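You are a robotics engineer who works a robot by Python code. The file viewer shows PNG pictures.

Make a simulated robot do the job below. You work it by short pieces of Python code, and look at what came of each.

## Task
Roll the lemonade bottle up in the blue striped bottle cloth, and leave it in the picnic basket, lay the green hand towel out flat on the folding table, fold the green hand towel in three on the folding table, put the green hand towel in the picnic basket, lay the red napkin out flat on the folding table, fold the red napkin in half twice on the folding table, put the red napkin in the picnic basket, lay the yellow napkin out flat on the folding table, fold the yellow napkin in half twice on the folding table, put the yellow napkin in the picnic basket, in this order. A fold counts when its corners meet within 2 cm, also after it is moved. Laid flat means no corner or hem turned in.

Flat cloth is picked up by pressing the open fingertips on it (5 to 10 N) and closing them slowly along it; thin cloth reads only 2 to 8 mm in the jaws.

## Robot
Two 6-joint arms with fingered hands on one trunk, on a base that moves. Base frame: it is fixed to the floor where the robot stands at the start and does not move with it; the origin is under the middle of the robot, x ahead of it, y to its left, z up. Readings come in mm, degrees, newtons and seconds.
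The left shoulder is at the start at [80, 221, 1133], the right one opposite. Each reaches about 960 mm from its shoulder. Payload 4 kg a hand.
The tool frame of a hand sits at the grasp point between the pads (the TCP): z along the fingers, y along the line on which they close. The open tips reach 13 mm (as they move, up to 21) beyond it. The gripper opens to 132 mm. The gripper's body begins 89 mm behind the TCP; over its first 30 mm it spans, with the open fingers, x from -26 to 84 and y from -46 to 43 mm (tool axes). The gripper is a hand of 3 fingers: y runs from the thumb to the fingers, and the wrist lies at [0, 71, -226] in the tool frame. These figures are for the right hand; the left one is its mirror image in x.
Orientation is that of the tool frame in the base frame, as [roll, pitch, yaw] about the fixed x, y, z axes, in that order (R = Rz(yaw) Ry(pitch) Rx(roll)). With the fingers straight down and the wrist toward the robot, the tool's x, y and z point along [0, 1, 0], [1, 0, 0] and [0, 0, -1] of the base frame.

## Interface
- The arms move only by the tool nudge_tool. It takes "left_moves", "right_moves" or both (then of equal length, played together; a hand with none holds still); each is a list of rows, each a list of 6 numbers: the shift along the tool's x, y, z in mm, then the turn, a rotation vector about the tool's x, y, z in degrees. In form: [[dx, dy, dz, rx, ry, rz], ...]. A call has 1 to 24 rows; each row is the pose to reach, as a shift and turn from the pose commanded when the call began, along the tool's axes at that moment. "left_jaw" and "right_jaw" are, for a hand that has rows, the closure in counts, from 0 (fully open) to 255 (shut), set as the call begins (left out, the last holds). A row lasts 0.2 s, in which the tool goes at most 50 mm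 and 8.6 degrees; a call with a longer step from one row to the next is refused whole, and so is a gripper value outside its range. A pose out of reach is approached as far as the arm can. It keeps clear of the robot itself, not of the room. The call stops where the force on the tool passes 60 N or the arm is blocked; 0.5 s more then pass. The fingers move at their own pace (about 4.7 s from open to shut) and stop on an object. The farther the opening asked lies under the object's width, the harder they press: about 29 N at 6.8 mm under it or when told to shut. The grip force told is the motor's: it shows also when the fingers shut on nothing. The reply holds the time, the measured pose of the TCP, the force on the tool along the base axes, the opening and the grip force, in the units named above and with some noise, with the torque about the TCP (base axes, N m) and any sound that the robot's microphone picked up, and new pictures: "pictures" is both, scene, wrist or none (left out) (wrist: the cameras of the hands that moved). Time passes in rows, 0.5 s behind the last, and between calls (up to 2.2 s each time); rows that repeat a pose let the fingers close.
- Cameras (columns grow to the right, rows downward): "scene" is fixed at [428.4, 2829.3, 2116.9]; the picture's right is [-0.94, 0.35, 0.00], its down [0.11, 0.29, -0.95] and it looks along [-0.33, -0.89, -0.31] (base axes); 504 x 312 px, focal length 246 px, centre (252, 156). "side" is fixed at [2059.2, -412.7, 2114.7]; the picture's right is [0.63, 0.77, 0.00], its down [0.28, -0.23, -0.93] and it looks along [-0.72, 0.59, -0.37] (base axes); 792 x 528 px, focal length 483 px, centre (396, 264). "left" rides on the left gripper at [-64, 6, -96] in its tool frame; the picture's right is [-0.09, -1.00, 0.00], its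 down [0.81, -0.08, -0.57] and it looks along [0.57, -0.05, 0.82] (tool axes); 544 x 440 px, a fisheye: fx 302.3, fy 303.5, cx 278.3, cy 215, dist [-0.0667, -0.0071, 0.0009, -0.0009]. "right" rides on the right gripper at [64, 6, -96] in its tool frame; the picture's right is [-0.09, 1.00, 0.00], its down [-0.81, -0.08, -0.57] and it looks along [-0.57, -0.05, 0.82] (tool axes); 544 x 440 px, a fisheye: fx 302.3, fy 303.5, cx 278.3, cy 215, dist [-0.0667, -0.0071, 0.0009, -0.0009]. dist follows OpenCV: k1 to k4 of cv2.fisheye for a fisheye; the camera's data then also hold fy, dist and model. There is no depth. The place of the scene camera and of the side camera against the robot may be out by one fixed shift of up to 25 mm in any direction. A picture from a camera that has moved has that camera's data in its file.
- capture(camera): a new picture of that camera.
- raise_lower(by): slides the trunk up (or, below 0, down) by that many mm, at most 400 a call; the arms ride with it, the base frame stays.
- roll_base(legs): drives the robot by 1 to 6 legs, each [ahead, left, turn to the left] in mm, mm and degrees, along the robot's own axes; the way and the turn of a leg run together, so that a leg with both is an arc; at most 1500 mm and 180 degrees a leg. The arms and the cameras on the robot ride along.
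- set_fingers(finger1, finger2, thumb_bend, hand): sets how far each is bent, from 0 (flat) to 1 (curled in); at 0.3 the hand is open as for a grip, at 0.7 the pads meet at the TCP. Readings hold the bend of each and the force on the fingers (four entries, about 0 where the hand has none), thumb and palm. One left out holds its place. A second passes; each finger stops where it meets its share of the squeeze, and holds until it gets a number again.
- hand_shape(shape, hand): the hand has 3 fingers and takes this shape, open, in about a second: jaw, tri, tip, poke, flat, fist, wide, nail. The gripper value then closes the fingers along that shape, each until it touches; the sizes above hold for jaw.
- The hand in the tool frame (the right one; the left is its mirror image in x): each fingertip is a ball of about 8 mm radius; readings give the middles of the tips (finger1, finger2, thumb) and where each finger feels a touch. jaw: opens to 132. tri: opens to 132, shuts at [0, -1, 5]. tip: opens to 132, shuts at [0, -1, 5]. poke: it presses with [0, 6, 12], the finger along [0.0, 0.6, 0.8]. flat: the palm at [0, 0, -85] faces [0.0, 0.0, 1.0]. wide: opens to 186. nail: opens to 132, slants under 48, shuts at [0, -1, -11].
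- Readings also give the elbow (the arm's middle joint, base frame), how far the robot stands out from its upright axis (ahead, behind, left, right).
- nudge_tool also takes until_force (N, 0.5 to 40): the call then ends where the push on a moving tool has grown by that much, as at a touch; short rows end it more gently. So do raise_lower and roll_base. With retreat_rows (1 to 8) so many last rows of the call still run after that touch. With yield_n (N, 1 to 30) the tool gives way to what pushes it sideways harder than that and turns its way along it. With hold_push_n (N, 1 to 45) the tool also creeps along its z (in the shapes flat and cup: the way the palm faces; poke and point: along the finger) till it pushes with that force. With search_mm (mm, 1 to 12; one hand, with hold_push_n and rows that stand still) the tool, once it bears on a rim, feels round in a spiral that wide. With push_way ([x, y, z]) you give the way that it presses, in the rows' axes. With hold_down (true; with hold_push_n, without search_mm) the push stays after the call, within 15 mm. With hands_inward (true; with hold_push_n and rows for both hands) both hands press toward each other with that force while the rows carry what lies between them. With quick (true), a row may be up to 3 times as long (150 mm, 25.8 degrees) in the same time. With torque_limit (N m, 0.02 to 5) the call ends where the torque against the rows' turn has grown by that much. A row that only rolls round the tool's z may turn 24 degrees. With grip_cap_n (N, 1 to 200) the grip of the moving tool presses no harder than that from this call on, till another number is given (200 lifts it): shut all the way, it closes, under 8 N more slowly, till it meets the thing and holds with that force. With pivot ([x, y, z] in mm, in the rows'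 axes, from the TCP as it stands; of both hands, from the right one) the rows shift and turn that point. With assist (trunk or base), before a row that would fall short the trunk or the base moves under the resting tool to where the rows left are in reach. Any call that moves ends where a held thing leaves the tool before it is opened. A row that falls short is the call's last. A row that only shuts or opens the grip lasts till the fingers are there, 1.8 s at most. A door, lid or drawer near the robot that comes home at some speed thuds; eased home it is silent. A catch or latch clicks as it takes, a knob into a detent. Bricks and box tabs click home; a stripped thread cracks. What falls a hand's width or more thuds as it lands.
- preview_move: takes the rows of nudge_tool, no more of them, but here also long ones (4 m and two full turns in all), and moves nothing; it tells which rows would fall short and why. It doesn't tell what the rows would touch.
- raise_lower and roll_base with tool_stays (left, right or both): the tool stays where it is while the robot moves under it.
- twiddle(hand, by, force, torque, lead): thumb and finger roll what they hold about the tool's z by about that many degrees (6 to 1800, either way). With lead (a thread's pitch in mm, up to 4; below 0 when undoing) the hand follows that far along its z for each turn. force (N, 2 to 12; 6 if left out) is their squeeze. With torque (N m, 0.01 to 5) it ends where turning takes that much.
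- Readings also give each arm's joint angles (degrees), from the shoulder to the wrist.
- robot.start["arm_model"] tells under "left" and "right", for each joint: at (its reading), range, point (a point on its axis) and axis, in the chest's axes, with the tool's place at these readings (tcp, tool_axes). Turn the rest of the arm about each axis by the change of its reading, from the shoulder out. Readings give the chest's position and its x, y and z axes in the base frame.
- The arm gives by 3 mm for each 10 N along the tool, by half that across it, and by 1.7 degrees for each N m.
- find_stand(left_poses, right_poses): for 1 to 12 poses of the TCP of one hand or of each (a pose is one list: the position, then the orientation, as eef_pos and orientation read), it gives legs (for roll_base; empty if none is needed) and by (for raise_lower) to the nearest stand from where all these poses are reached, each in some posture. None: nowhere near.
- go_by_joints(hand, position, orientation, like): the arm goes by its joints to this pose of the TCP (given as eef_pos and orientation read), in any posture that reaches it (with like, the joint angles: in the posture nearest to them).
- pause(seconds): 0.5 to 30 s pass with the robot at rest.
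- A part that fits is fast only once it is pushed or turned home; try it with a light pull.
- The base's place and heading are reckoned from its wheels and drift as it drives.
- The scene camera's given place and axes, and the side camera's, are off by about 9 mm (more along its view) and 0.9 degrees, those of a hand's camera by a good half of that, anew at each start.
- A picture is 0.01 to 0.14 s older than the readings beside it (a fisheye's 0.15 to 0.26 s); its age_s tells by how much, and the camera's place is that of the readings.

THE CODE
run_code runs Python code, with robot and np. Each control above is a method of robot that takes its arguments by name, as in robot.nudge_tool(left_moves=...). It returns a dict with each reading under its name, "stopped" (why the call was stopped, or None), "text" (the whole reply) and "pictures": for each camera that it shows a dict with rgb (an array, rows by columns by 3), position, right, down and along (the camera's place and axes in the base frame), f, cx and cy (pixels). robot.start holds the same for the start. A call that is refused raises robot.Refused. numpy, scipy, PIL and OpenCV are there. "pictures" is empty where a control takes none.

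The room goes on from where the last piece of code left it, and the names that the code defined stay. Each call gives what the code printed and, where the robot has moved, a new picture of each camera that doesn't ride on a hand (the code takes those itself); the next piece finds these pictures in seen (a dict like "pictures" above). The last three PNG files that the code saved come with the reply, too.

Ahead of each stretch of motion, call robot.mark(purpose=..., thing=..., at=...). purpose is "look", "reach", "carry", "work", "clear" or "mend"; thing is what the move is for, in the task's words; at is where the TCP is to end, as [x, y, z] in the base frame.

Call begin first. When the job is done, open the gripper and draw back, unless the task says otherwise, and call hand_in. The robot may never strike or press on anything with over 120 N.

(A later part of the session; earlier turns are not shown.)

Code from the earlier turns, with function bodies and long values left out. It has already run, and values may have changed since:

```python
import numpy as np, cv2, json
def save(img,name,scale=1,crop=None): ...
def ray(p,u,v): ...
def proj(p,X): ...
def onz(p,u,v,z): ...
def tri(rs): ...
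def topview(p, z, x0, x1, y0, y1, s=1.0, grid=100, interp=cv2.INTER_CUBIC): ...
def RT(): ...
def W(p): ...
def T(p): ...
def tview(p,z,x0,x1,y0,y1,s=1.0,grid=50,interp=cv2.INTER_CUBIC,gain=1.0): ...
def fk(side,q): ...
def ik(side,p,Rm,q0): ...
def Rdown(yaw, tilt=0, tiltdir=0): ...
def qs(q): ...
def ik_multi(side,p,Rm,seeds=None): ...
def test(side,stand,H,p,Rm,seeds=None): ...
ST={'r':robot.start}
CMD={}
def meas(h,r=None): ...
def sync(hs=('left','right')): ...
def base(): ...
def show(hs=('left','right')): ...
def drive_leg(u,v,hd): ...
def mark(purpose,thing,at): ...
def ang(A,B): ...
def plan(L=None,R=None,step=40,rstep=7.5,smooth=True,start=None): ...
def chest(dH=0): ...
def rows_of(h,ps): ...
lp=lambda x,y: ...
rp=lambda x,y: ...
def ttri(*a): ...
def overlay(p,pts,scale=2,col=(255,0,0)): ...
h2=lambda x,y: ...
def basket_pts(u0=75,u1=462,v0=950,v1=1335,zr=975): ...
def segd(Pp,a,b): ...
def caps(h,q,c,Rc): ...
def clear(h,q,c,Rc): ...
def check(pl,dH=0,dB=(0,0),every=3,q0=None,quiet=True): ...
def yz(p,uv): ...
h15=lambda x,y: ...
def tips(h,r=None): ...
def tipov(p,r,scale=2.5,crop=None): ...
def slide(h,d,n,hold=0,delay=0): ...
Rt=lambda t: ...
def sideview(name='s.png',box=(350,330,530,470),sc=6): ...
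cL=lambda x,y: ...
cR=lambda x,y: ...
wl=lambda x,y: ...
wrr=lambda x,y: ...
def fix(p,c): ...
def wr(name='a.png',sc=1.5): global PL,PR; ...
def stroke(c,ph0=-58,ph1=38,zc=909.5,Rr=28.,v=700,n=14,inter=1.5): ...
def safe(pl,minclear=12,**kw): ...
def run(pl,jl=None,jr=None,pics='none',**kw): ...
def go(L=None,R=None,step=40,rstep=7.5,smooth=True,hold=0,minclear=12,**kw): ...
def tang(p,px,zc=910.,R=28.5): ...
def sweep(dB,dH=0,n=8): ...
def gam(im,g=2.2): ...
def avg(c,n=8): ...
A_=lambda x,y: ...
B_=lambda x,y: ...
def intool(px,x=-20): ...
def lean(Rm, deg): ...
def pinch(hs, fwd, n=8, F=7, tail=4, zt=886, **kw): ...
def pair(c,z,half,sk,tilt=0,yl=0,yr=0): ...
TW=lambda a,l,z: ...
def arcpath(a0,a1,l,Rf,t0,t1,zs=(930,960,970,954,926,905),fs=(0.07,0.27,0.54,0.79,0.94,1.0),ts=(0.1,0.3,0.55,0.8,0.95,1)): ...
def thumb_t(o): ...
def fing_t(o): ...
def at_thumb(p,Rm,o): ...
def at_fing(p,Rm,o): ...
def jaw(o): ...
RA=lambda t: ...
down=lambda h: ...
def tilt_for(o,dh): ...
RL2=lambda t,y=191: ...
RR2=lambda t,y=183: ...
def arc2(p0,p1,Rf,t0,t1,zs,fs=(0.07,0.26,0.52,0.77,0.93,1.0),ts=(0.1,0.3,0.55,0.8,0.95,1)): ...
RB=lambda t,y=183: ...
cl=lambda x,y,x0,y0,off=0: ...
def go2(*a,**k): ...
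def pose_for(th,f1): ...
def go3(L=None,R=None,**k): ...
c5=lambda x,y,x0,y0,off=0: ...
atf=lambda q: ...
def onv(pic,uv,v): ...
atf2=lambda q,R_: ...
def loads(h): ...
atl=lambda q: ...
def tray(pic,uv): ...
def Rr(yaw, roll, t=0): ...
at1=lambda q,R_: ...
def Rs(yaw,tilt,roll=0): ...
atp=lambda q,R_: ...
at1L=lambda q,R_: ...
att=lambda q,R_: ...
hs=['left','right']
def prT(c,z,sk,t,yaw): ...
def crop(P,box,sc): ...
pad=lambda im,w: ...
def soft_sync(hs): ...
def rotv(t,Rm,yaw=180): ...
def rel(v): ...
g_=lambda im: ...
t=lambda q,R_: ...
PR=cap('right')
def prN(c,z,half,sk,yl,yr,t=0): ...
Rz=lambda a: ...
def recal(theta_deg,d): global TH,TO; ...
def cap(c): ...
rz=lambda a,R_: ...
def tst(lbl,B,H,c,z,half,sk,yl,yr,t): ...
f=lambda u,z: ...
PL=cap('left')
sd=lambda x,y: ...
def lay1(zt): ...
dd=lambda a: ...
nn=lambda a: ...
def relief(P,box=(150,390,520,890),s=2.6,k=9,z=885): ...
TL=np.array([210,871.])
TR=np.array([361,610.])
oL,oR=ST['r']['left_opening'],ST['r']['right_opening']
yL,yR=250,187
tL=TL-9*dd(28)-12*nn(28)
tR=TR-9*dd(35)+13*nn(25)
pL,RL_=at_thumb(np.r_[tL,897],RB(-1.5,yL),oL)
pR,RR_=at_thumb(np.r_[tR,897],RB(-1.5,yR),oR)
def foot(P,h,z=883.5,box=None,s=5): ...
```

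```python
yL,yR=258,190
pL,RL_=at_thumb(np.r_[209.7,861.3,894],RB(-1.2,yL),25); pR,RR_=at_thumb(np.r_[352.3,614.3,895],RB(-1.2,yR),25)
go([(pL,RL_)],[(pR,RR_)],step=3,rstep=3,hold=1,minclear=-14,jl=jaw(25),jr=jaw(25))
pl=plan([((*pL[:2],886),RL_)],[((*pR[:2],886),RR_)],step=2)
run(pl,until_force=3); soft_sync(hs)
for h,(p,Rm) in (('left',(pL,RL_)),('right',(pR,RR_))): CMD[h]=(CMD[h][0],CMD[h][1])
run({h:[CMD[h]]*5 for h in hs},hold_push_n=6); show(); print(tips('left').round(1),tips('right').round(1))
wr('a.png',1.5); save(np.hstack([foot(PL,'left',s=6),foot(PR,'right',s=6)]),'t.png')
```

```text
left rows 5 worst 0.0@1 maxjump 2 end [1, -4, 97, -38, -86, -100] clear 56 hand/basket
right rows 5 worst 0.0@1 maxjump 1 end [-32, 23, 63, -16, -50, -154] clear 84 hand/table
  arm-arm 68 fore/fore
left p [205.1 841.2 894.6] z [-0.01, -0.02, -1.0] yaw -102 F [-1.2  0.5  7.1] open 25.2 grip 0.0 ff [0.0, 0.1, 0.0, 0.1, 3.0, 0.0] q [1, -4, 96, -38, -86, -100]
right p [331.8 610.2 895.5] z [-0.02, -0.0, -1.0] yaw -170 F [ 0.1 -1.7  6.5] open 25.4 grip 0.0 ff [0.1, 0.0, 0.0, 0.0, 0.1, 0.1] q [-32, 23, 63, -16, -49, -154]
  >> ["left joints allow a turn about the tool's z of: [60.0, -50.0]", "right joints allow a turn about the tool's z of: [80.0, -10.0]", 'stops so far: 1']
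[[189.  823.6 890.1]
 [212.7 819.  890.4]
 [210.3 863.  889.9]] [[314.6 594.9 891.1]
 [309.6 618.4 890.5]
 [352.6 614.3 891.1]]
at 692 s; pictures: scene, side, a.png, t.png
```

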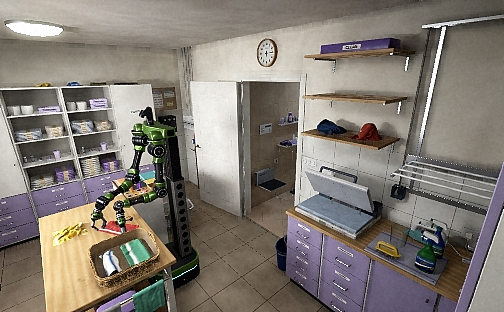

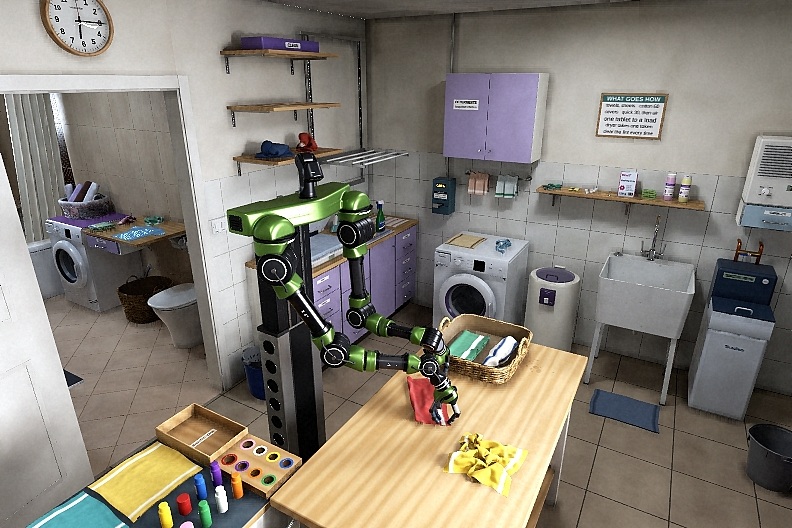

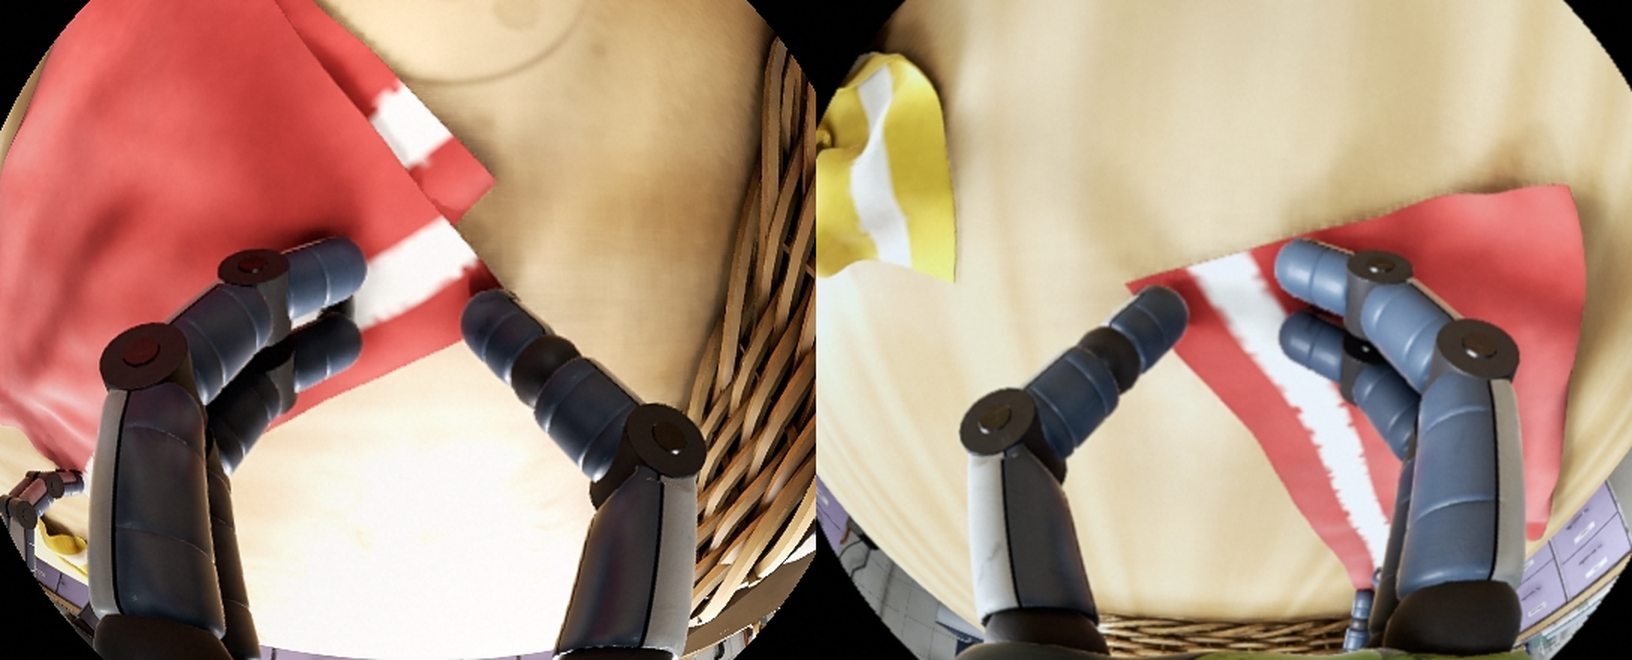

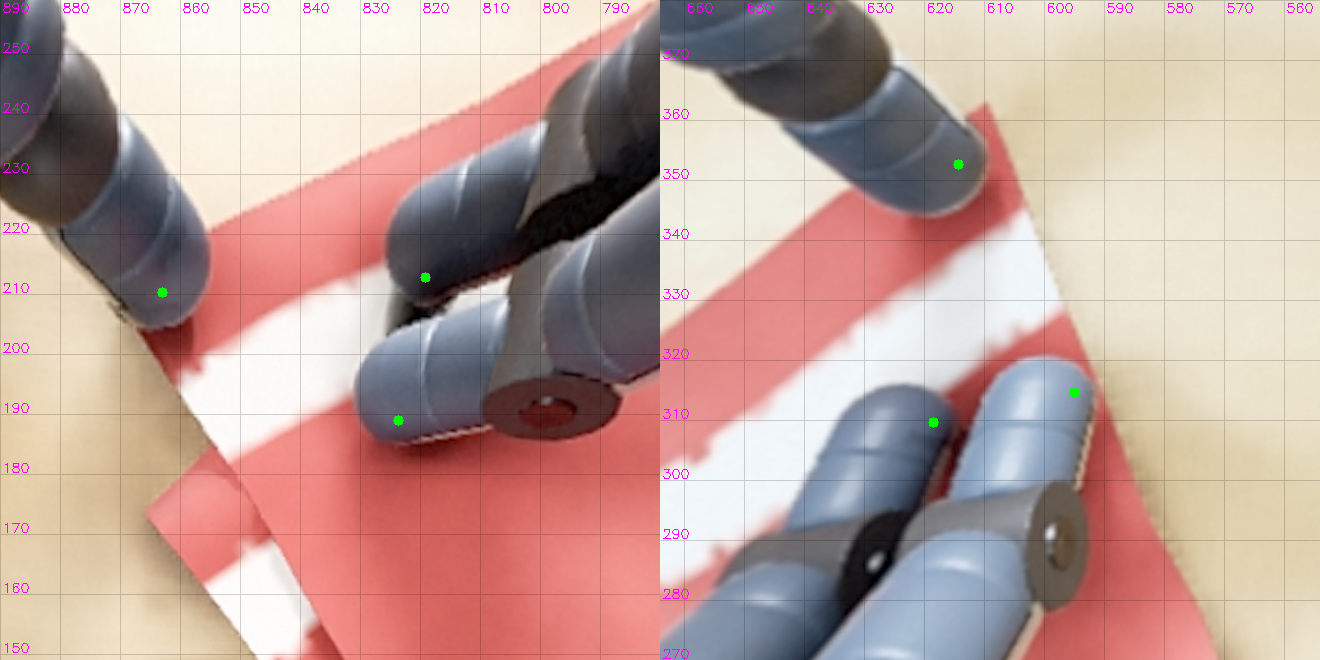

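```python
T0={h:tips(h) for h in hs}
run({'left':slide('left',np.r_[12*dd(yL),0],4,5),'right':slide('right',np.r_[12*dd(yR),0],4,5)},hold_push_n=6,jl=255,jr=255)
show(); print(tips('left').round(1),tips('right').round(1))
wr('a.png',1.5); save(np.hstack([foot(PL,'left',s=6),foot(PR,'right',s=6)]),'t.png')
```

```text
left p [202.7 828.6 894.7] z [-0.01, -0.02, -1.0] yaw -102 F [-0.4 -2.8  5.1] open 0.0 grip 29.3 ff [0.1, 0.0, 0.1, 0.0, 0.0, 0.0] q [-1, -4, 97, -38, -87, -99]
right p [319.5 608.5 895.5] z [-0.02, -0.0, -1.0] yaw -170 F [-1.7  1.7  4. ] open 0.0 grip 29.0 ff [0.0, 0.0, 0.0, 0.0, 0.0, 0.1] q [-32, 20, 66, -16, -51, -154]
  >> ["left joints allow a turn about the tool's z of: [60.0, -50.0]", "right joints allow a turn about the tool's z of: [90.0, -10.0]", 'stops so far: 1']
[[190.2 827.3 889.6]
 [213.8 822.6 890. ]
 [203.9 833.4 890.8]] [[318.6 595.9 890.2]
 [315.4 620.  890.8]
 [323.7 608.  892. ]]
at 694 s; pictures: scene, side, a.png, t.png
```

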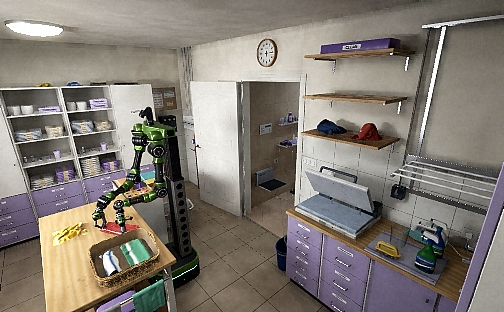

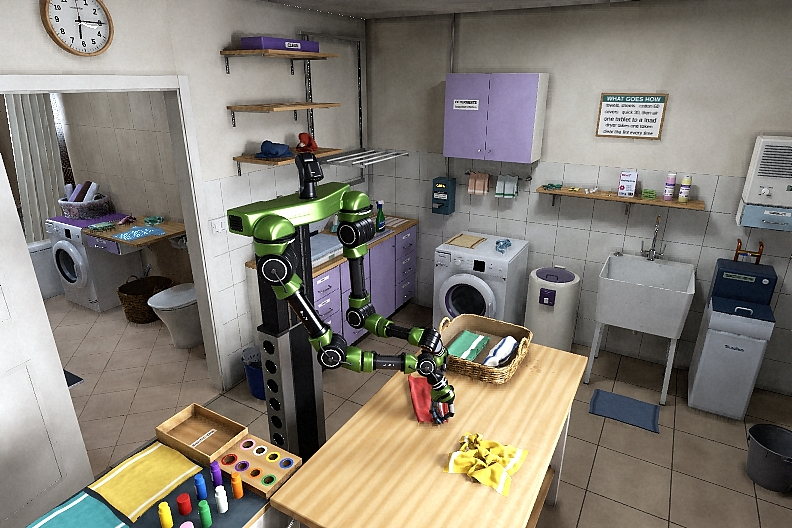

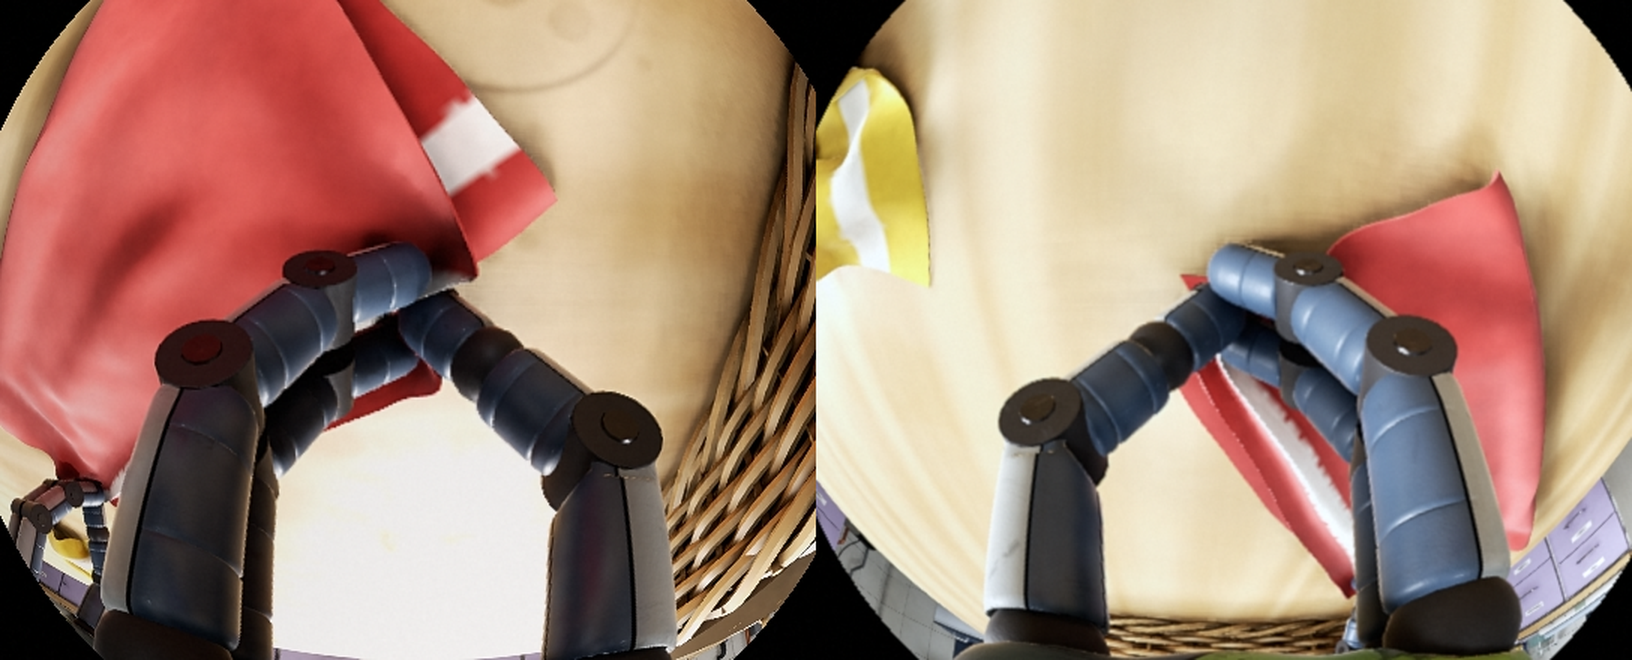

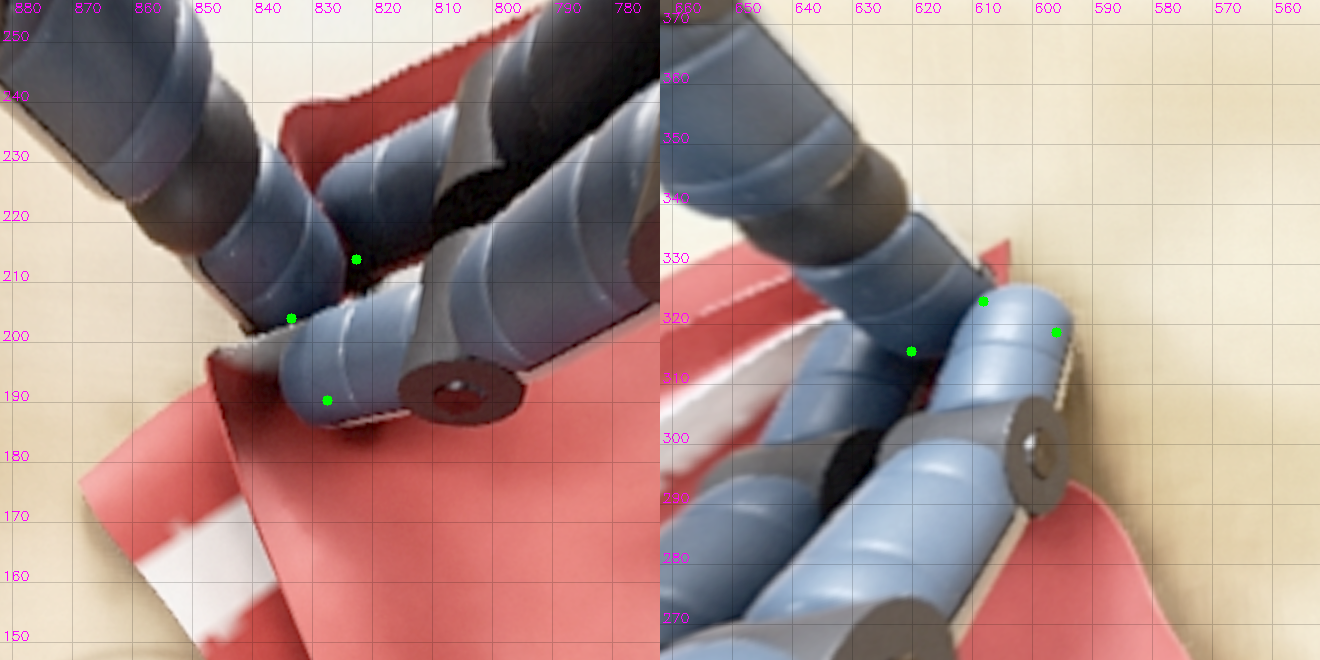

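```python
soft_sync(hs)
pL,RL_=CMD['left']; pR,RR_=CMD['right']; PIN={h:CMD[h] for h in hs}
b=np.r_[-dd(33),0]
mark('mend','red napkin',pL+10*b+[0,0,38])
go3([(pL+[0,0,10],RL_),(pL+10*b+[0,0,38],RL_)],[(pR+[0,0,10],RR_),(pR+10*b+[0,0,38],RR_)],step=[5,10],minclear=-14)
show(); wr('a.png',1.5); save(avg('side',8),'s.png',10,(395,360,475,440))
```

```text
left rows 5 worst 0.0@0 maxjump 2 end [-2, -5, 104, -38, -92, -102] clear 67 hand/basket
right rows 5 worst 0.0@3 maxjump 3 end [-32, 18, 75, -15, -57, -156] clear 83 hand/table
  arm-arm 59 fore/fore
left p [194.2 823.7 931.2] z [-0.01, -0.02, -1.0] yaw -102 F [ 0.2 -0.8  0.1] open 0.0 grip 29.2 ff [0.1, 0.0, 0.0, 0.1, 0.0, 0.1] q [-2, -5, 104, -38, -92, -102]
right p [309.9 602.3 931.7] z [-0.02, -0.01, -1.0] yaw -170 F [-0.3  0.9 -0.4] open 0.0 grip 30.0 ff [0.1, 0.0, 0.0, 0.0, 0.1, 0.0] q [-32, 18, 76, -15, -58, -156]
  >> ["left joints allow a turn about the tool's z of: [60.0, -30.0]", "right joints allow a turn about the tool's z of: [130.0, -10.0]", 'stops so far: 1']
at 696 s; pictures: scene, side, a.png, s.png
```

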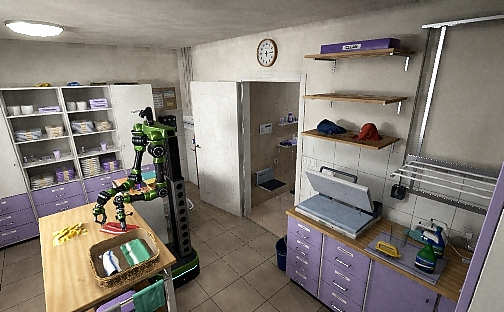

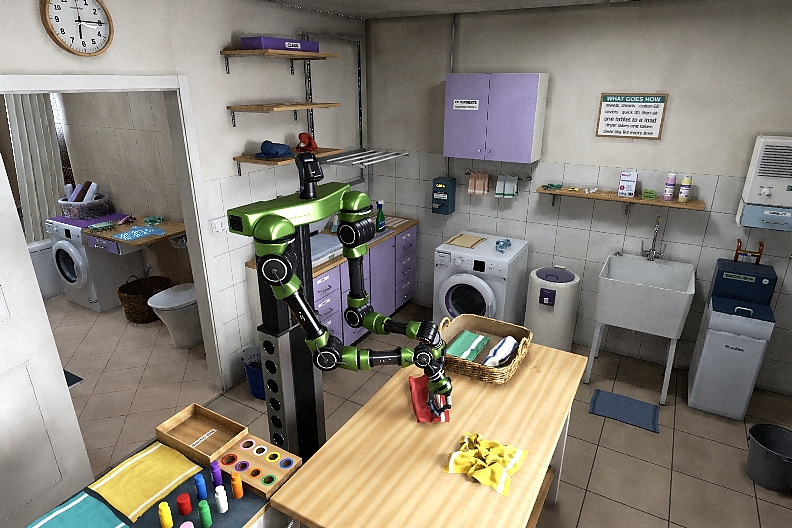

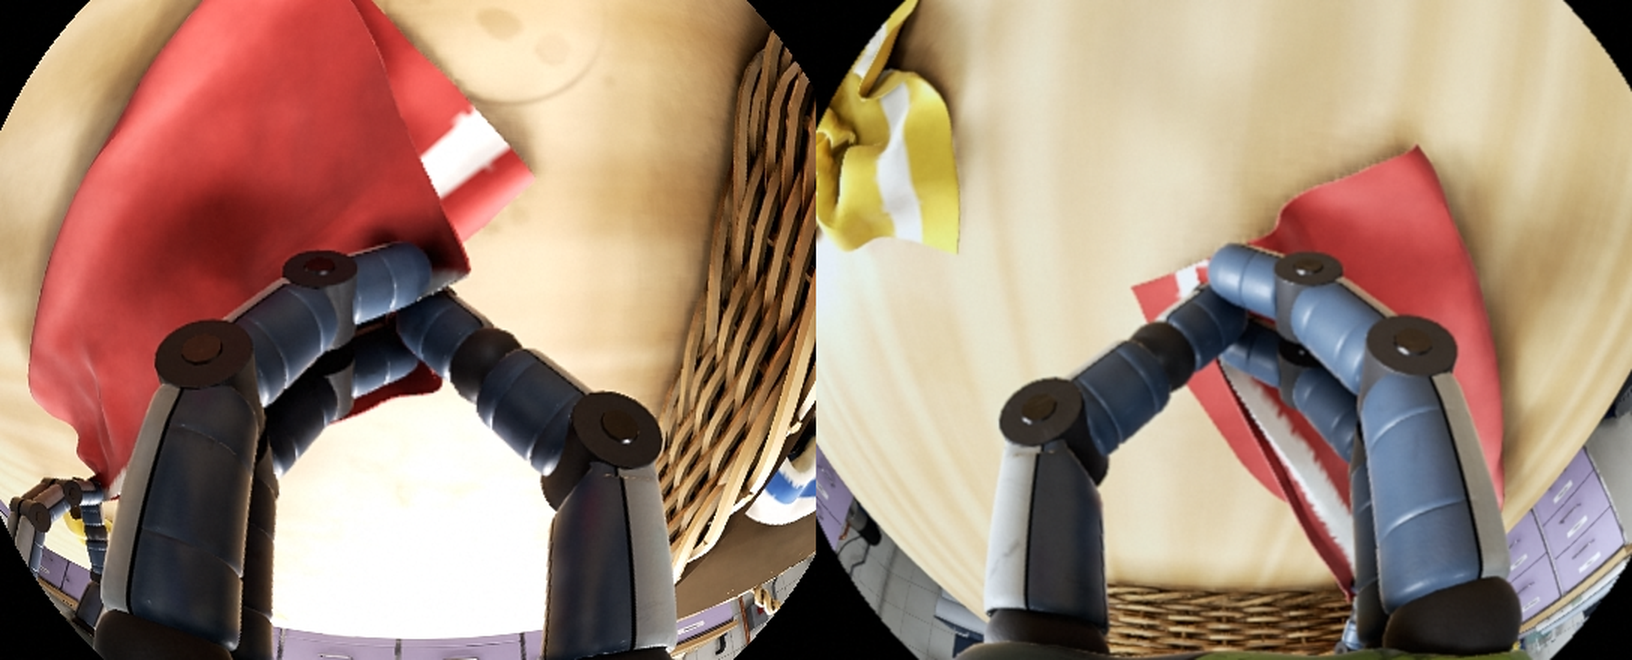

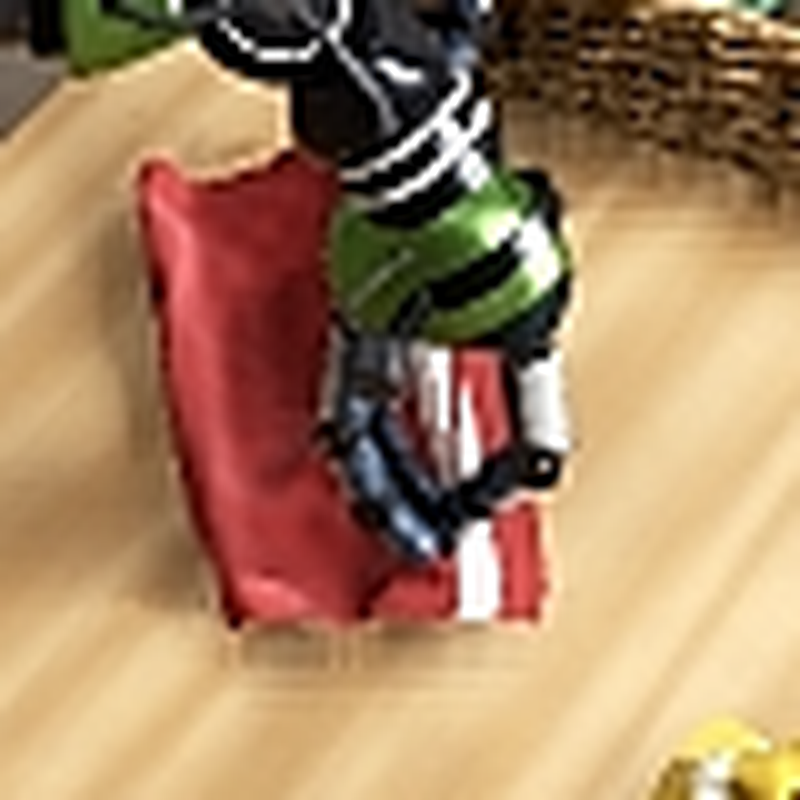

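```python
PL['rgb']=avg('left',4); PR['rgb']=avg('right',4)
save(np.hstack([g_(tview(PL,883.5,40,380,520,910,s=2)),g_(tview(PR,883.5,40,380,520,910,s=2))]),'t.png')
print('BL',T(onz(PL,533/1.5,178/1.5,884)),'BR',T(onz(PR,(1131-816)/1.5,287/1.5,883.5)))
```

```text
BL [173.6 865.8 884. ] BR [346.1 624.9 883.5]
at 696 s; pictures: t.png
```

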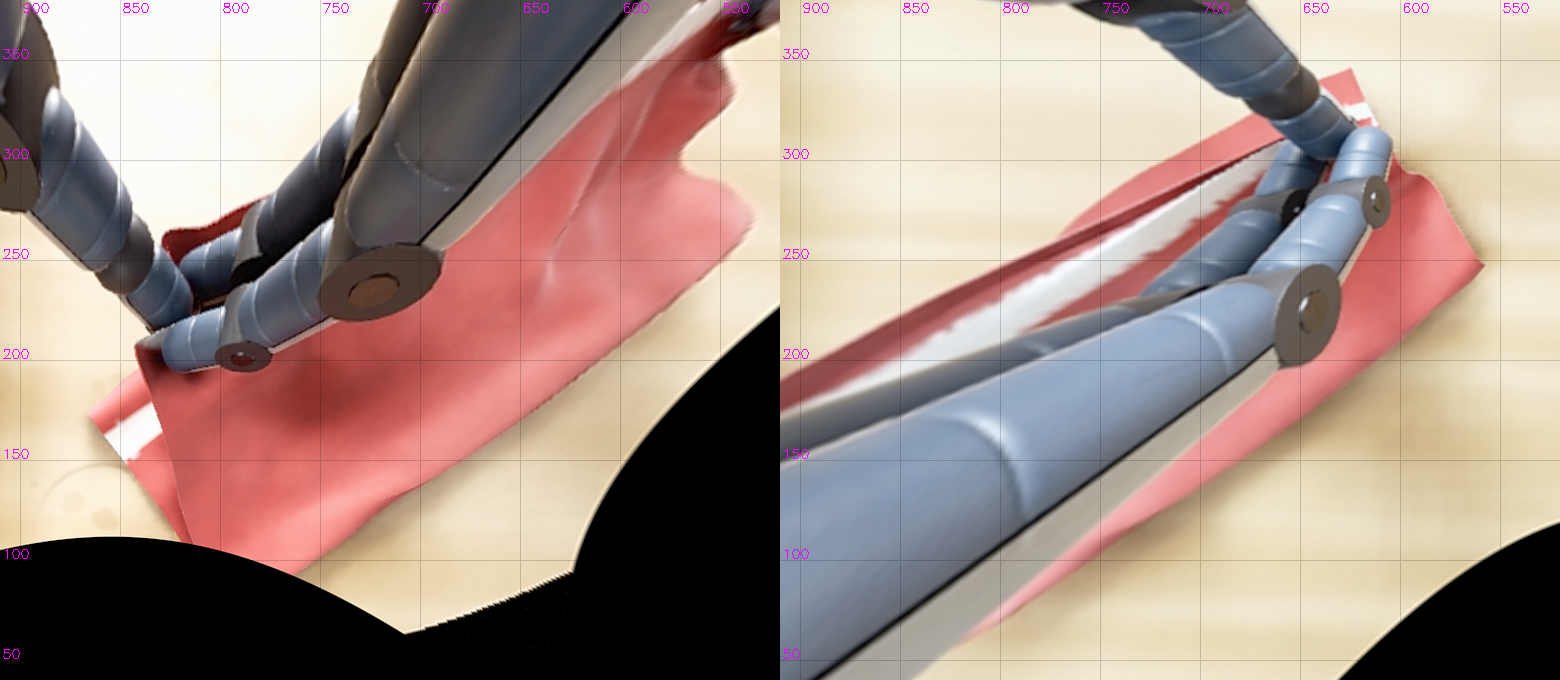

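```python
BL=np.array([172,865.]); BR=np.array([346,625.]); skb=36
Mt=np.array([286.5,741.]); Mb=(BL+BR)/2; R6=Rz(np.radians(6))
FIN={}
for h,y in(('left',yL),('right',yR)):
    p,Rm=PIN[h]; q=np.r_[p[:2]+3*dd(y)-Mt,0]; FIN[h]=(np.r_[(R6@q)[:2]+Mb,895],R6@Rm)
    print(h,FIN[h][0],'s',-(FIN[h][0][:2]-Mb)@dd(skb),'n',(FIN[h][0][:2]-Mb)@nn(skb))
NL_=(FIN['left'][0][:2]-Mb)@nn(skb); NR_=(FIN['right'][0][:2]-Mb)@nn(skb)
def PP(s,n,z): return np.r_[Mb-s*dd(skb)+n*nn(skb),z]
RLf=RB(0,255); RRf=RB(0,196)
L=[(PP(60,NL_-8,982),RB(0,256)),(PP(120,NL_-2,1012),RLf),(PP(168,NL_,1005),RLf)]
R=[(PP(80,NR_-7,970),RB(0,193)),(PP(128,NR_-1,1002),RRf),(PP(168,NR_+1,997),RRf)]
pl=plan(L,R,step=18); check(pl,quiet=False)
print([round(float(np.linalg.norm(a[0]-b[0]))) for a,b in zip(pl['left'],pl['right'])])
```

```text
left [166.2 820.4 895. ] s 30.767068008455865 n 115.50930956592323
right [302.8 615.8 895. ] s 40.450265483517924 n -130.2528380450519
left rows 11 worst 0.0@5 maxjump 4 end [-27, -22, 130, -43, -113, -92] clear 99 hand/basket
  0 [184. 818. 945.] [-3, -6, 107, -39, -94, -102] e=0 elbow=[-171.  786. 1143.]
  3 [151. 799. 979.] [-8, -11, 117, -41, -100, -103] e=0 elbow=[-199.  792. 1145.]
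  6 [ 112.  776. 1008.] [-14, -15, 126, -42, -107, -102] e=0 elbow=[-226.  804. 1148.]
  9 [  70.  750. 1010.] [-23, -20, 130, -43, -112, -95] e=0 elbow=[-250.  826. 1155.]
  10 [  55.  740. 1005.] [-27, -22, 130, -43, -113, -92] e=0 elbow=[-256.  836. 1158.]
right rows 11 worst 0.0@7 maxjump 4 end [-32, -2, 111, -9, -70, -167] clear 126 hand/table
  0 [304. 600. 941.] [-32, 16, 79, -14, -59, -158] e=0 elbow=[ -60.  416. 1172.]
  3 [278. 588. 968.] [-32, 11, 90, -12, -64, -161] e=0 elbow=[ -87.  401. 1161.]
  6 [246. 572. 997.] [-32, 7, 102, -10, -69, -165] e=0 elbow=[-114.  385. 1152.]
  9 [ 211.  550. 1001.] [-32, 1, 109, -9, -71, -166] e=0 elbow=[-147.  365. 1146.]
  10 [199. 542. 997.] [-32, -2, 111, -9, -70, -167] e=0 elbow=[-161.  357. 1145.]
  arm-arm 55 fore/fore
[248, 247, 247, 246, 246, 245, 245, 245, 245, 245, 245]
at 696 s; pictures: none, as the robot has not moved
```

```python
mark('mend','red napkin',L[-1][0])
go3(L,R,step=18)
show(); wr('a.png',1.5); S=cap('side'); S['rgb']=avg('side',8); save(S['rgb'],'s.png',10,(385,360,465,440))
save(g_(tview(S,883,0,450,480,950,s=2)),'t.png')
```

```text
left rows 11 worst 0.0@5 maxjump 4 end [-27, -22, 130, -43, -113, -92] clear 99 hand/basket
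right rows 11 worst 0.0@7 maxjump 4 end [-32, -2, 111, -9, -70, -167] clear 126 hand/table
  arm-arm 55 fore/fore
left p [  55.1  740.9 1005.4] z [-0.01, 0.01, -1.0] yaw -105 F [-0.9 -0.1  0.1] open 0.0 grip 28.8 ff [0.0, 0.0, 0.1, 0.0, 0.0, 0.0] q [-27, -22, 130, -43, -114, -92]
right p [199.1 541.  996.6] z [-0.0, 0.0, -1.0] yaw -164 F [ 0.1  0.7 -0.4] open 0.0 grip 28.3 ff [0.1, 0.0, 0.0, 0.0, 0.0, 0.0] q [-32, -2, 111, -9, -70, -166]
  >> ["left joints allow a turn about the tool's z of: [80.0, 0.0]", "right joints allow a turn about the tool's z of: [80.0, 0.0]", 'stops so far: 1']
at 699 s; pictures: scene, side, a.png, s.png, t.png
```

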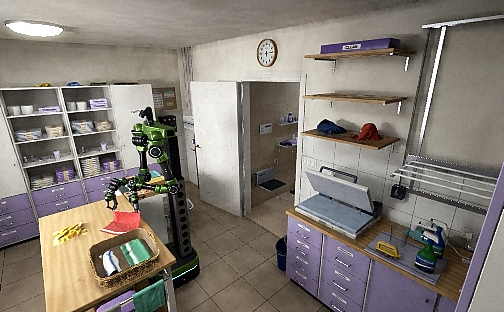

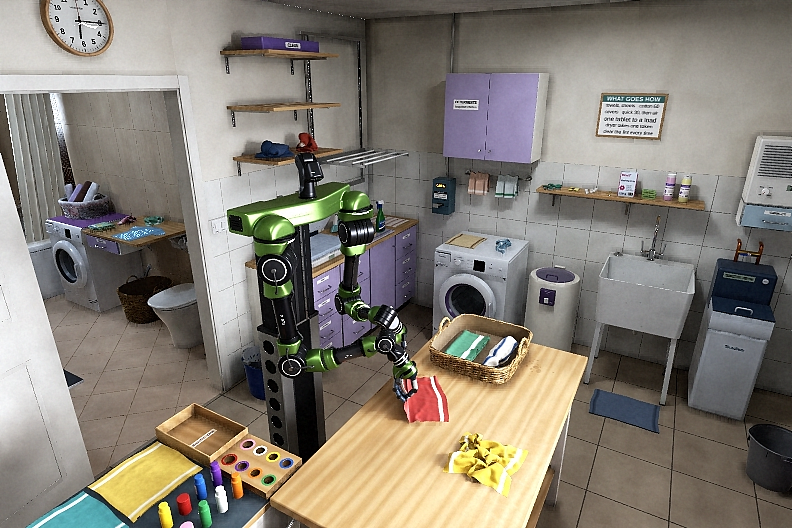

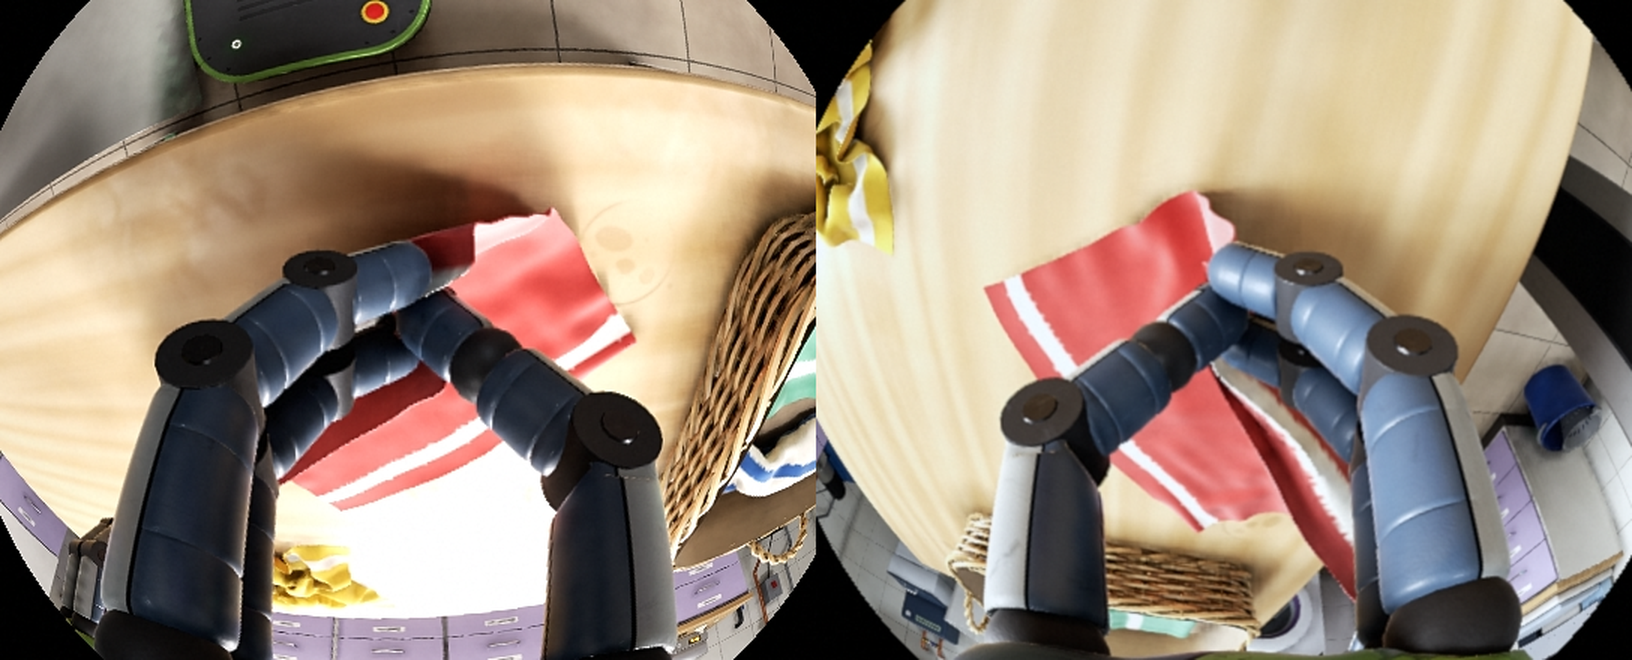

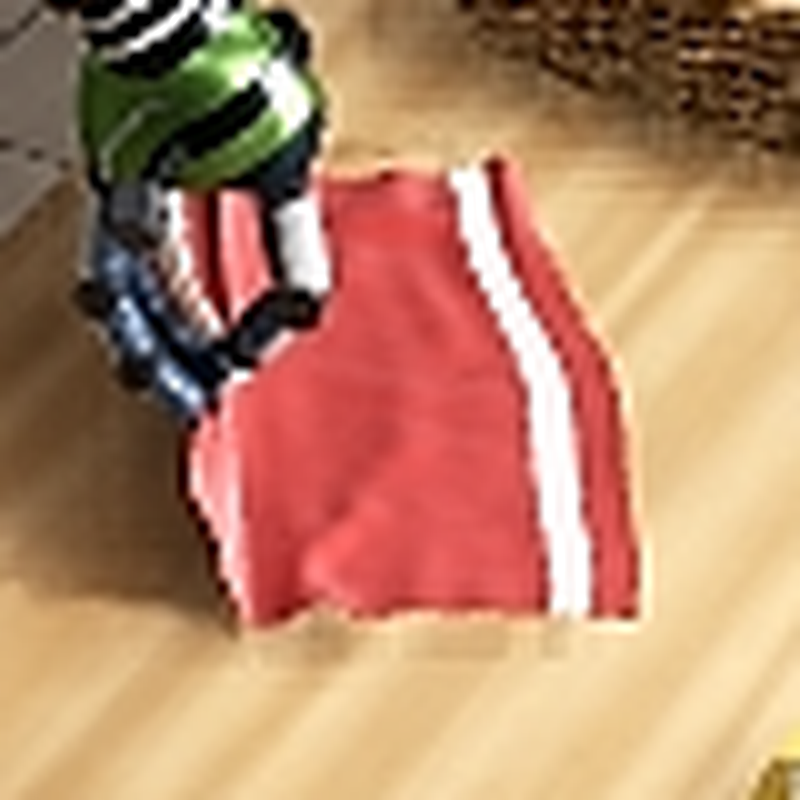

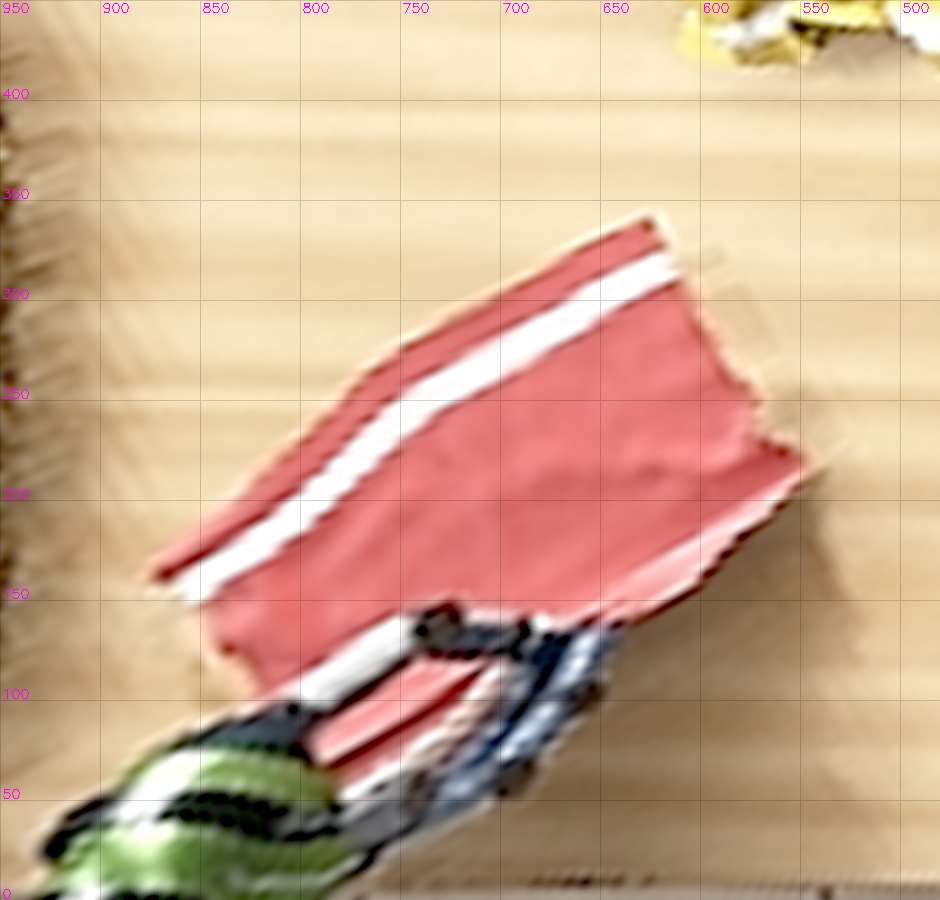

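```python
L=[(PP(125,NL_,1002),RB(0,257)),(PP(80,NL_,974),RB(0,260)),(PP(48,NL_,941),RB(0,263)),(PP(32,NL_,918),RB(0,264))]
R=[(PP(128,NR_+1,992),RRf),(PP(87,NR_+1,966),RRf),(PP(57,NR_+1,938),RRf),(PP(42,NR_+1,918),RRf)]
mark('work','red napkin',L[-1][0])
go3(L,R,step=[20,20,16,10],minclear=-14)
show(); wr('a.png',1.5); S=cap('side'); S['rgb']=avg('side',8); save(S['rgb'],'s.png',10,(385,360,465,440))
save(np.hstack([foot(PL,'left',s=6),foot(PR,'right',s=6)]),'t.png')
```

```text
left rows 11 worst 0.0@8 maxjump 4 end [-4, -8, 105, -40, -95, -94] clear 86 hand/basket
right rows 11 worst 0.0@4 maxjump 4 end [-33, 17, 75, -12, -53, -161] clear 103 hand/table
  arm-arm 51 fore/fore
left p [165.2 820.5 918. ] z [-0.0, 0.0, -1.0] yaw -96 F [-0.9 -0.4  0.1] open 0.0 grip 29.3 ff [0.0, 0.1, 0.1, 0.0, 0.1, 0.0] q [-4, -9, 105, -40, -95, -94]
right p [301.1 615.5 917.3] z [-0.0, 0.0, -1.0] yaw -164 F [-1.   0.3  0.3] open 0.0 grip 28.9 ff [0.0, 0.0, 0.0, 0.0, 0.0, 0.0] q [-34, 16, 75, -12, -53, -161]
  >> ["left joints allow a turn about the tool's z of: [70.0, -30.0]", "right joints allow a turn about the tool's z of: [130.0, 0.0]", 'stops so far: 1']
at 702 s; pictures: scene, side, a.png, s.png, t.png
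```

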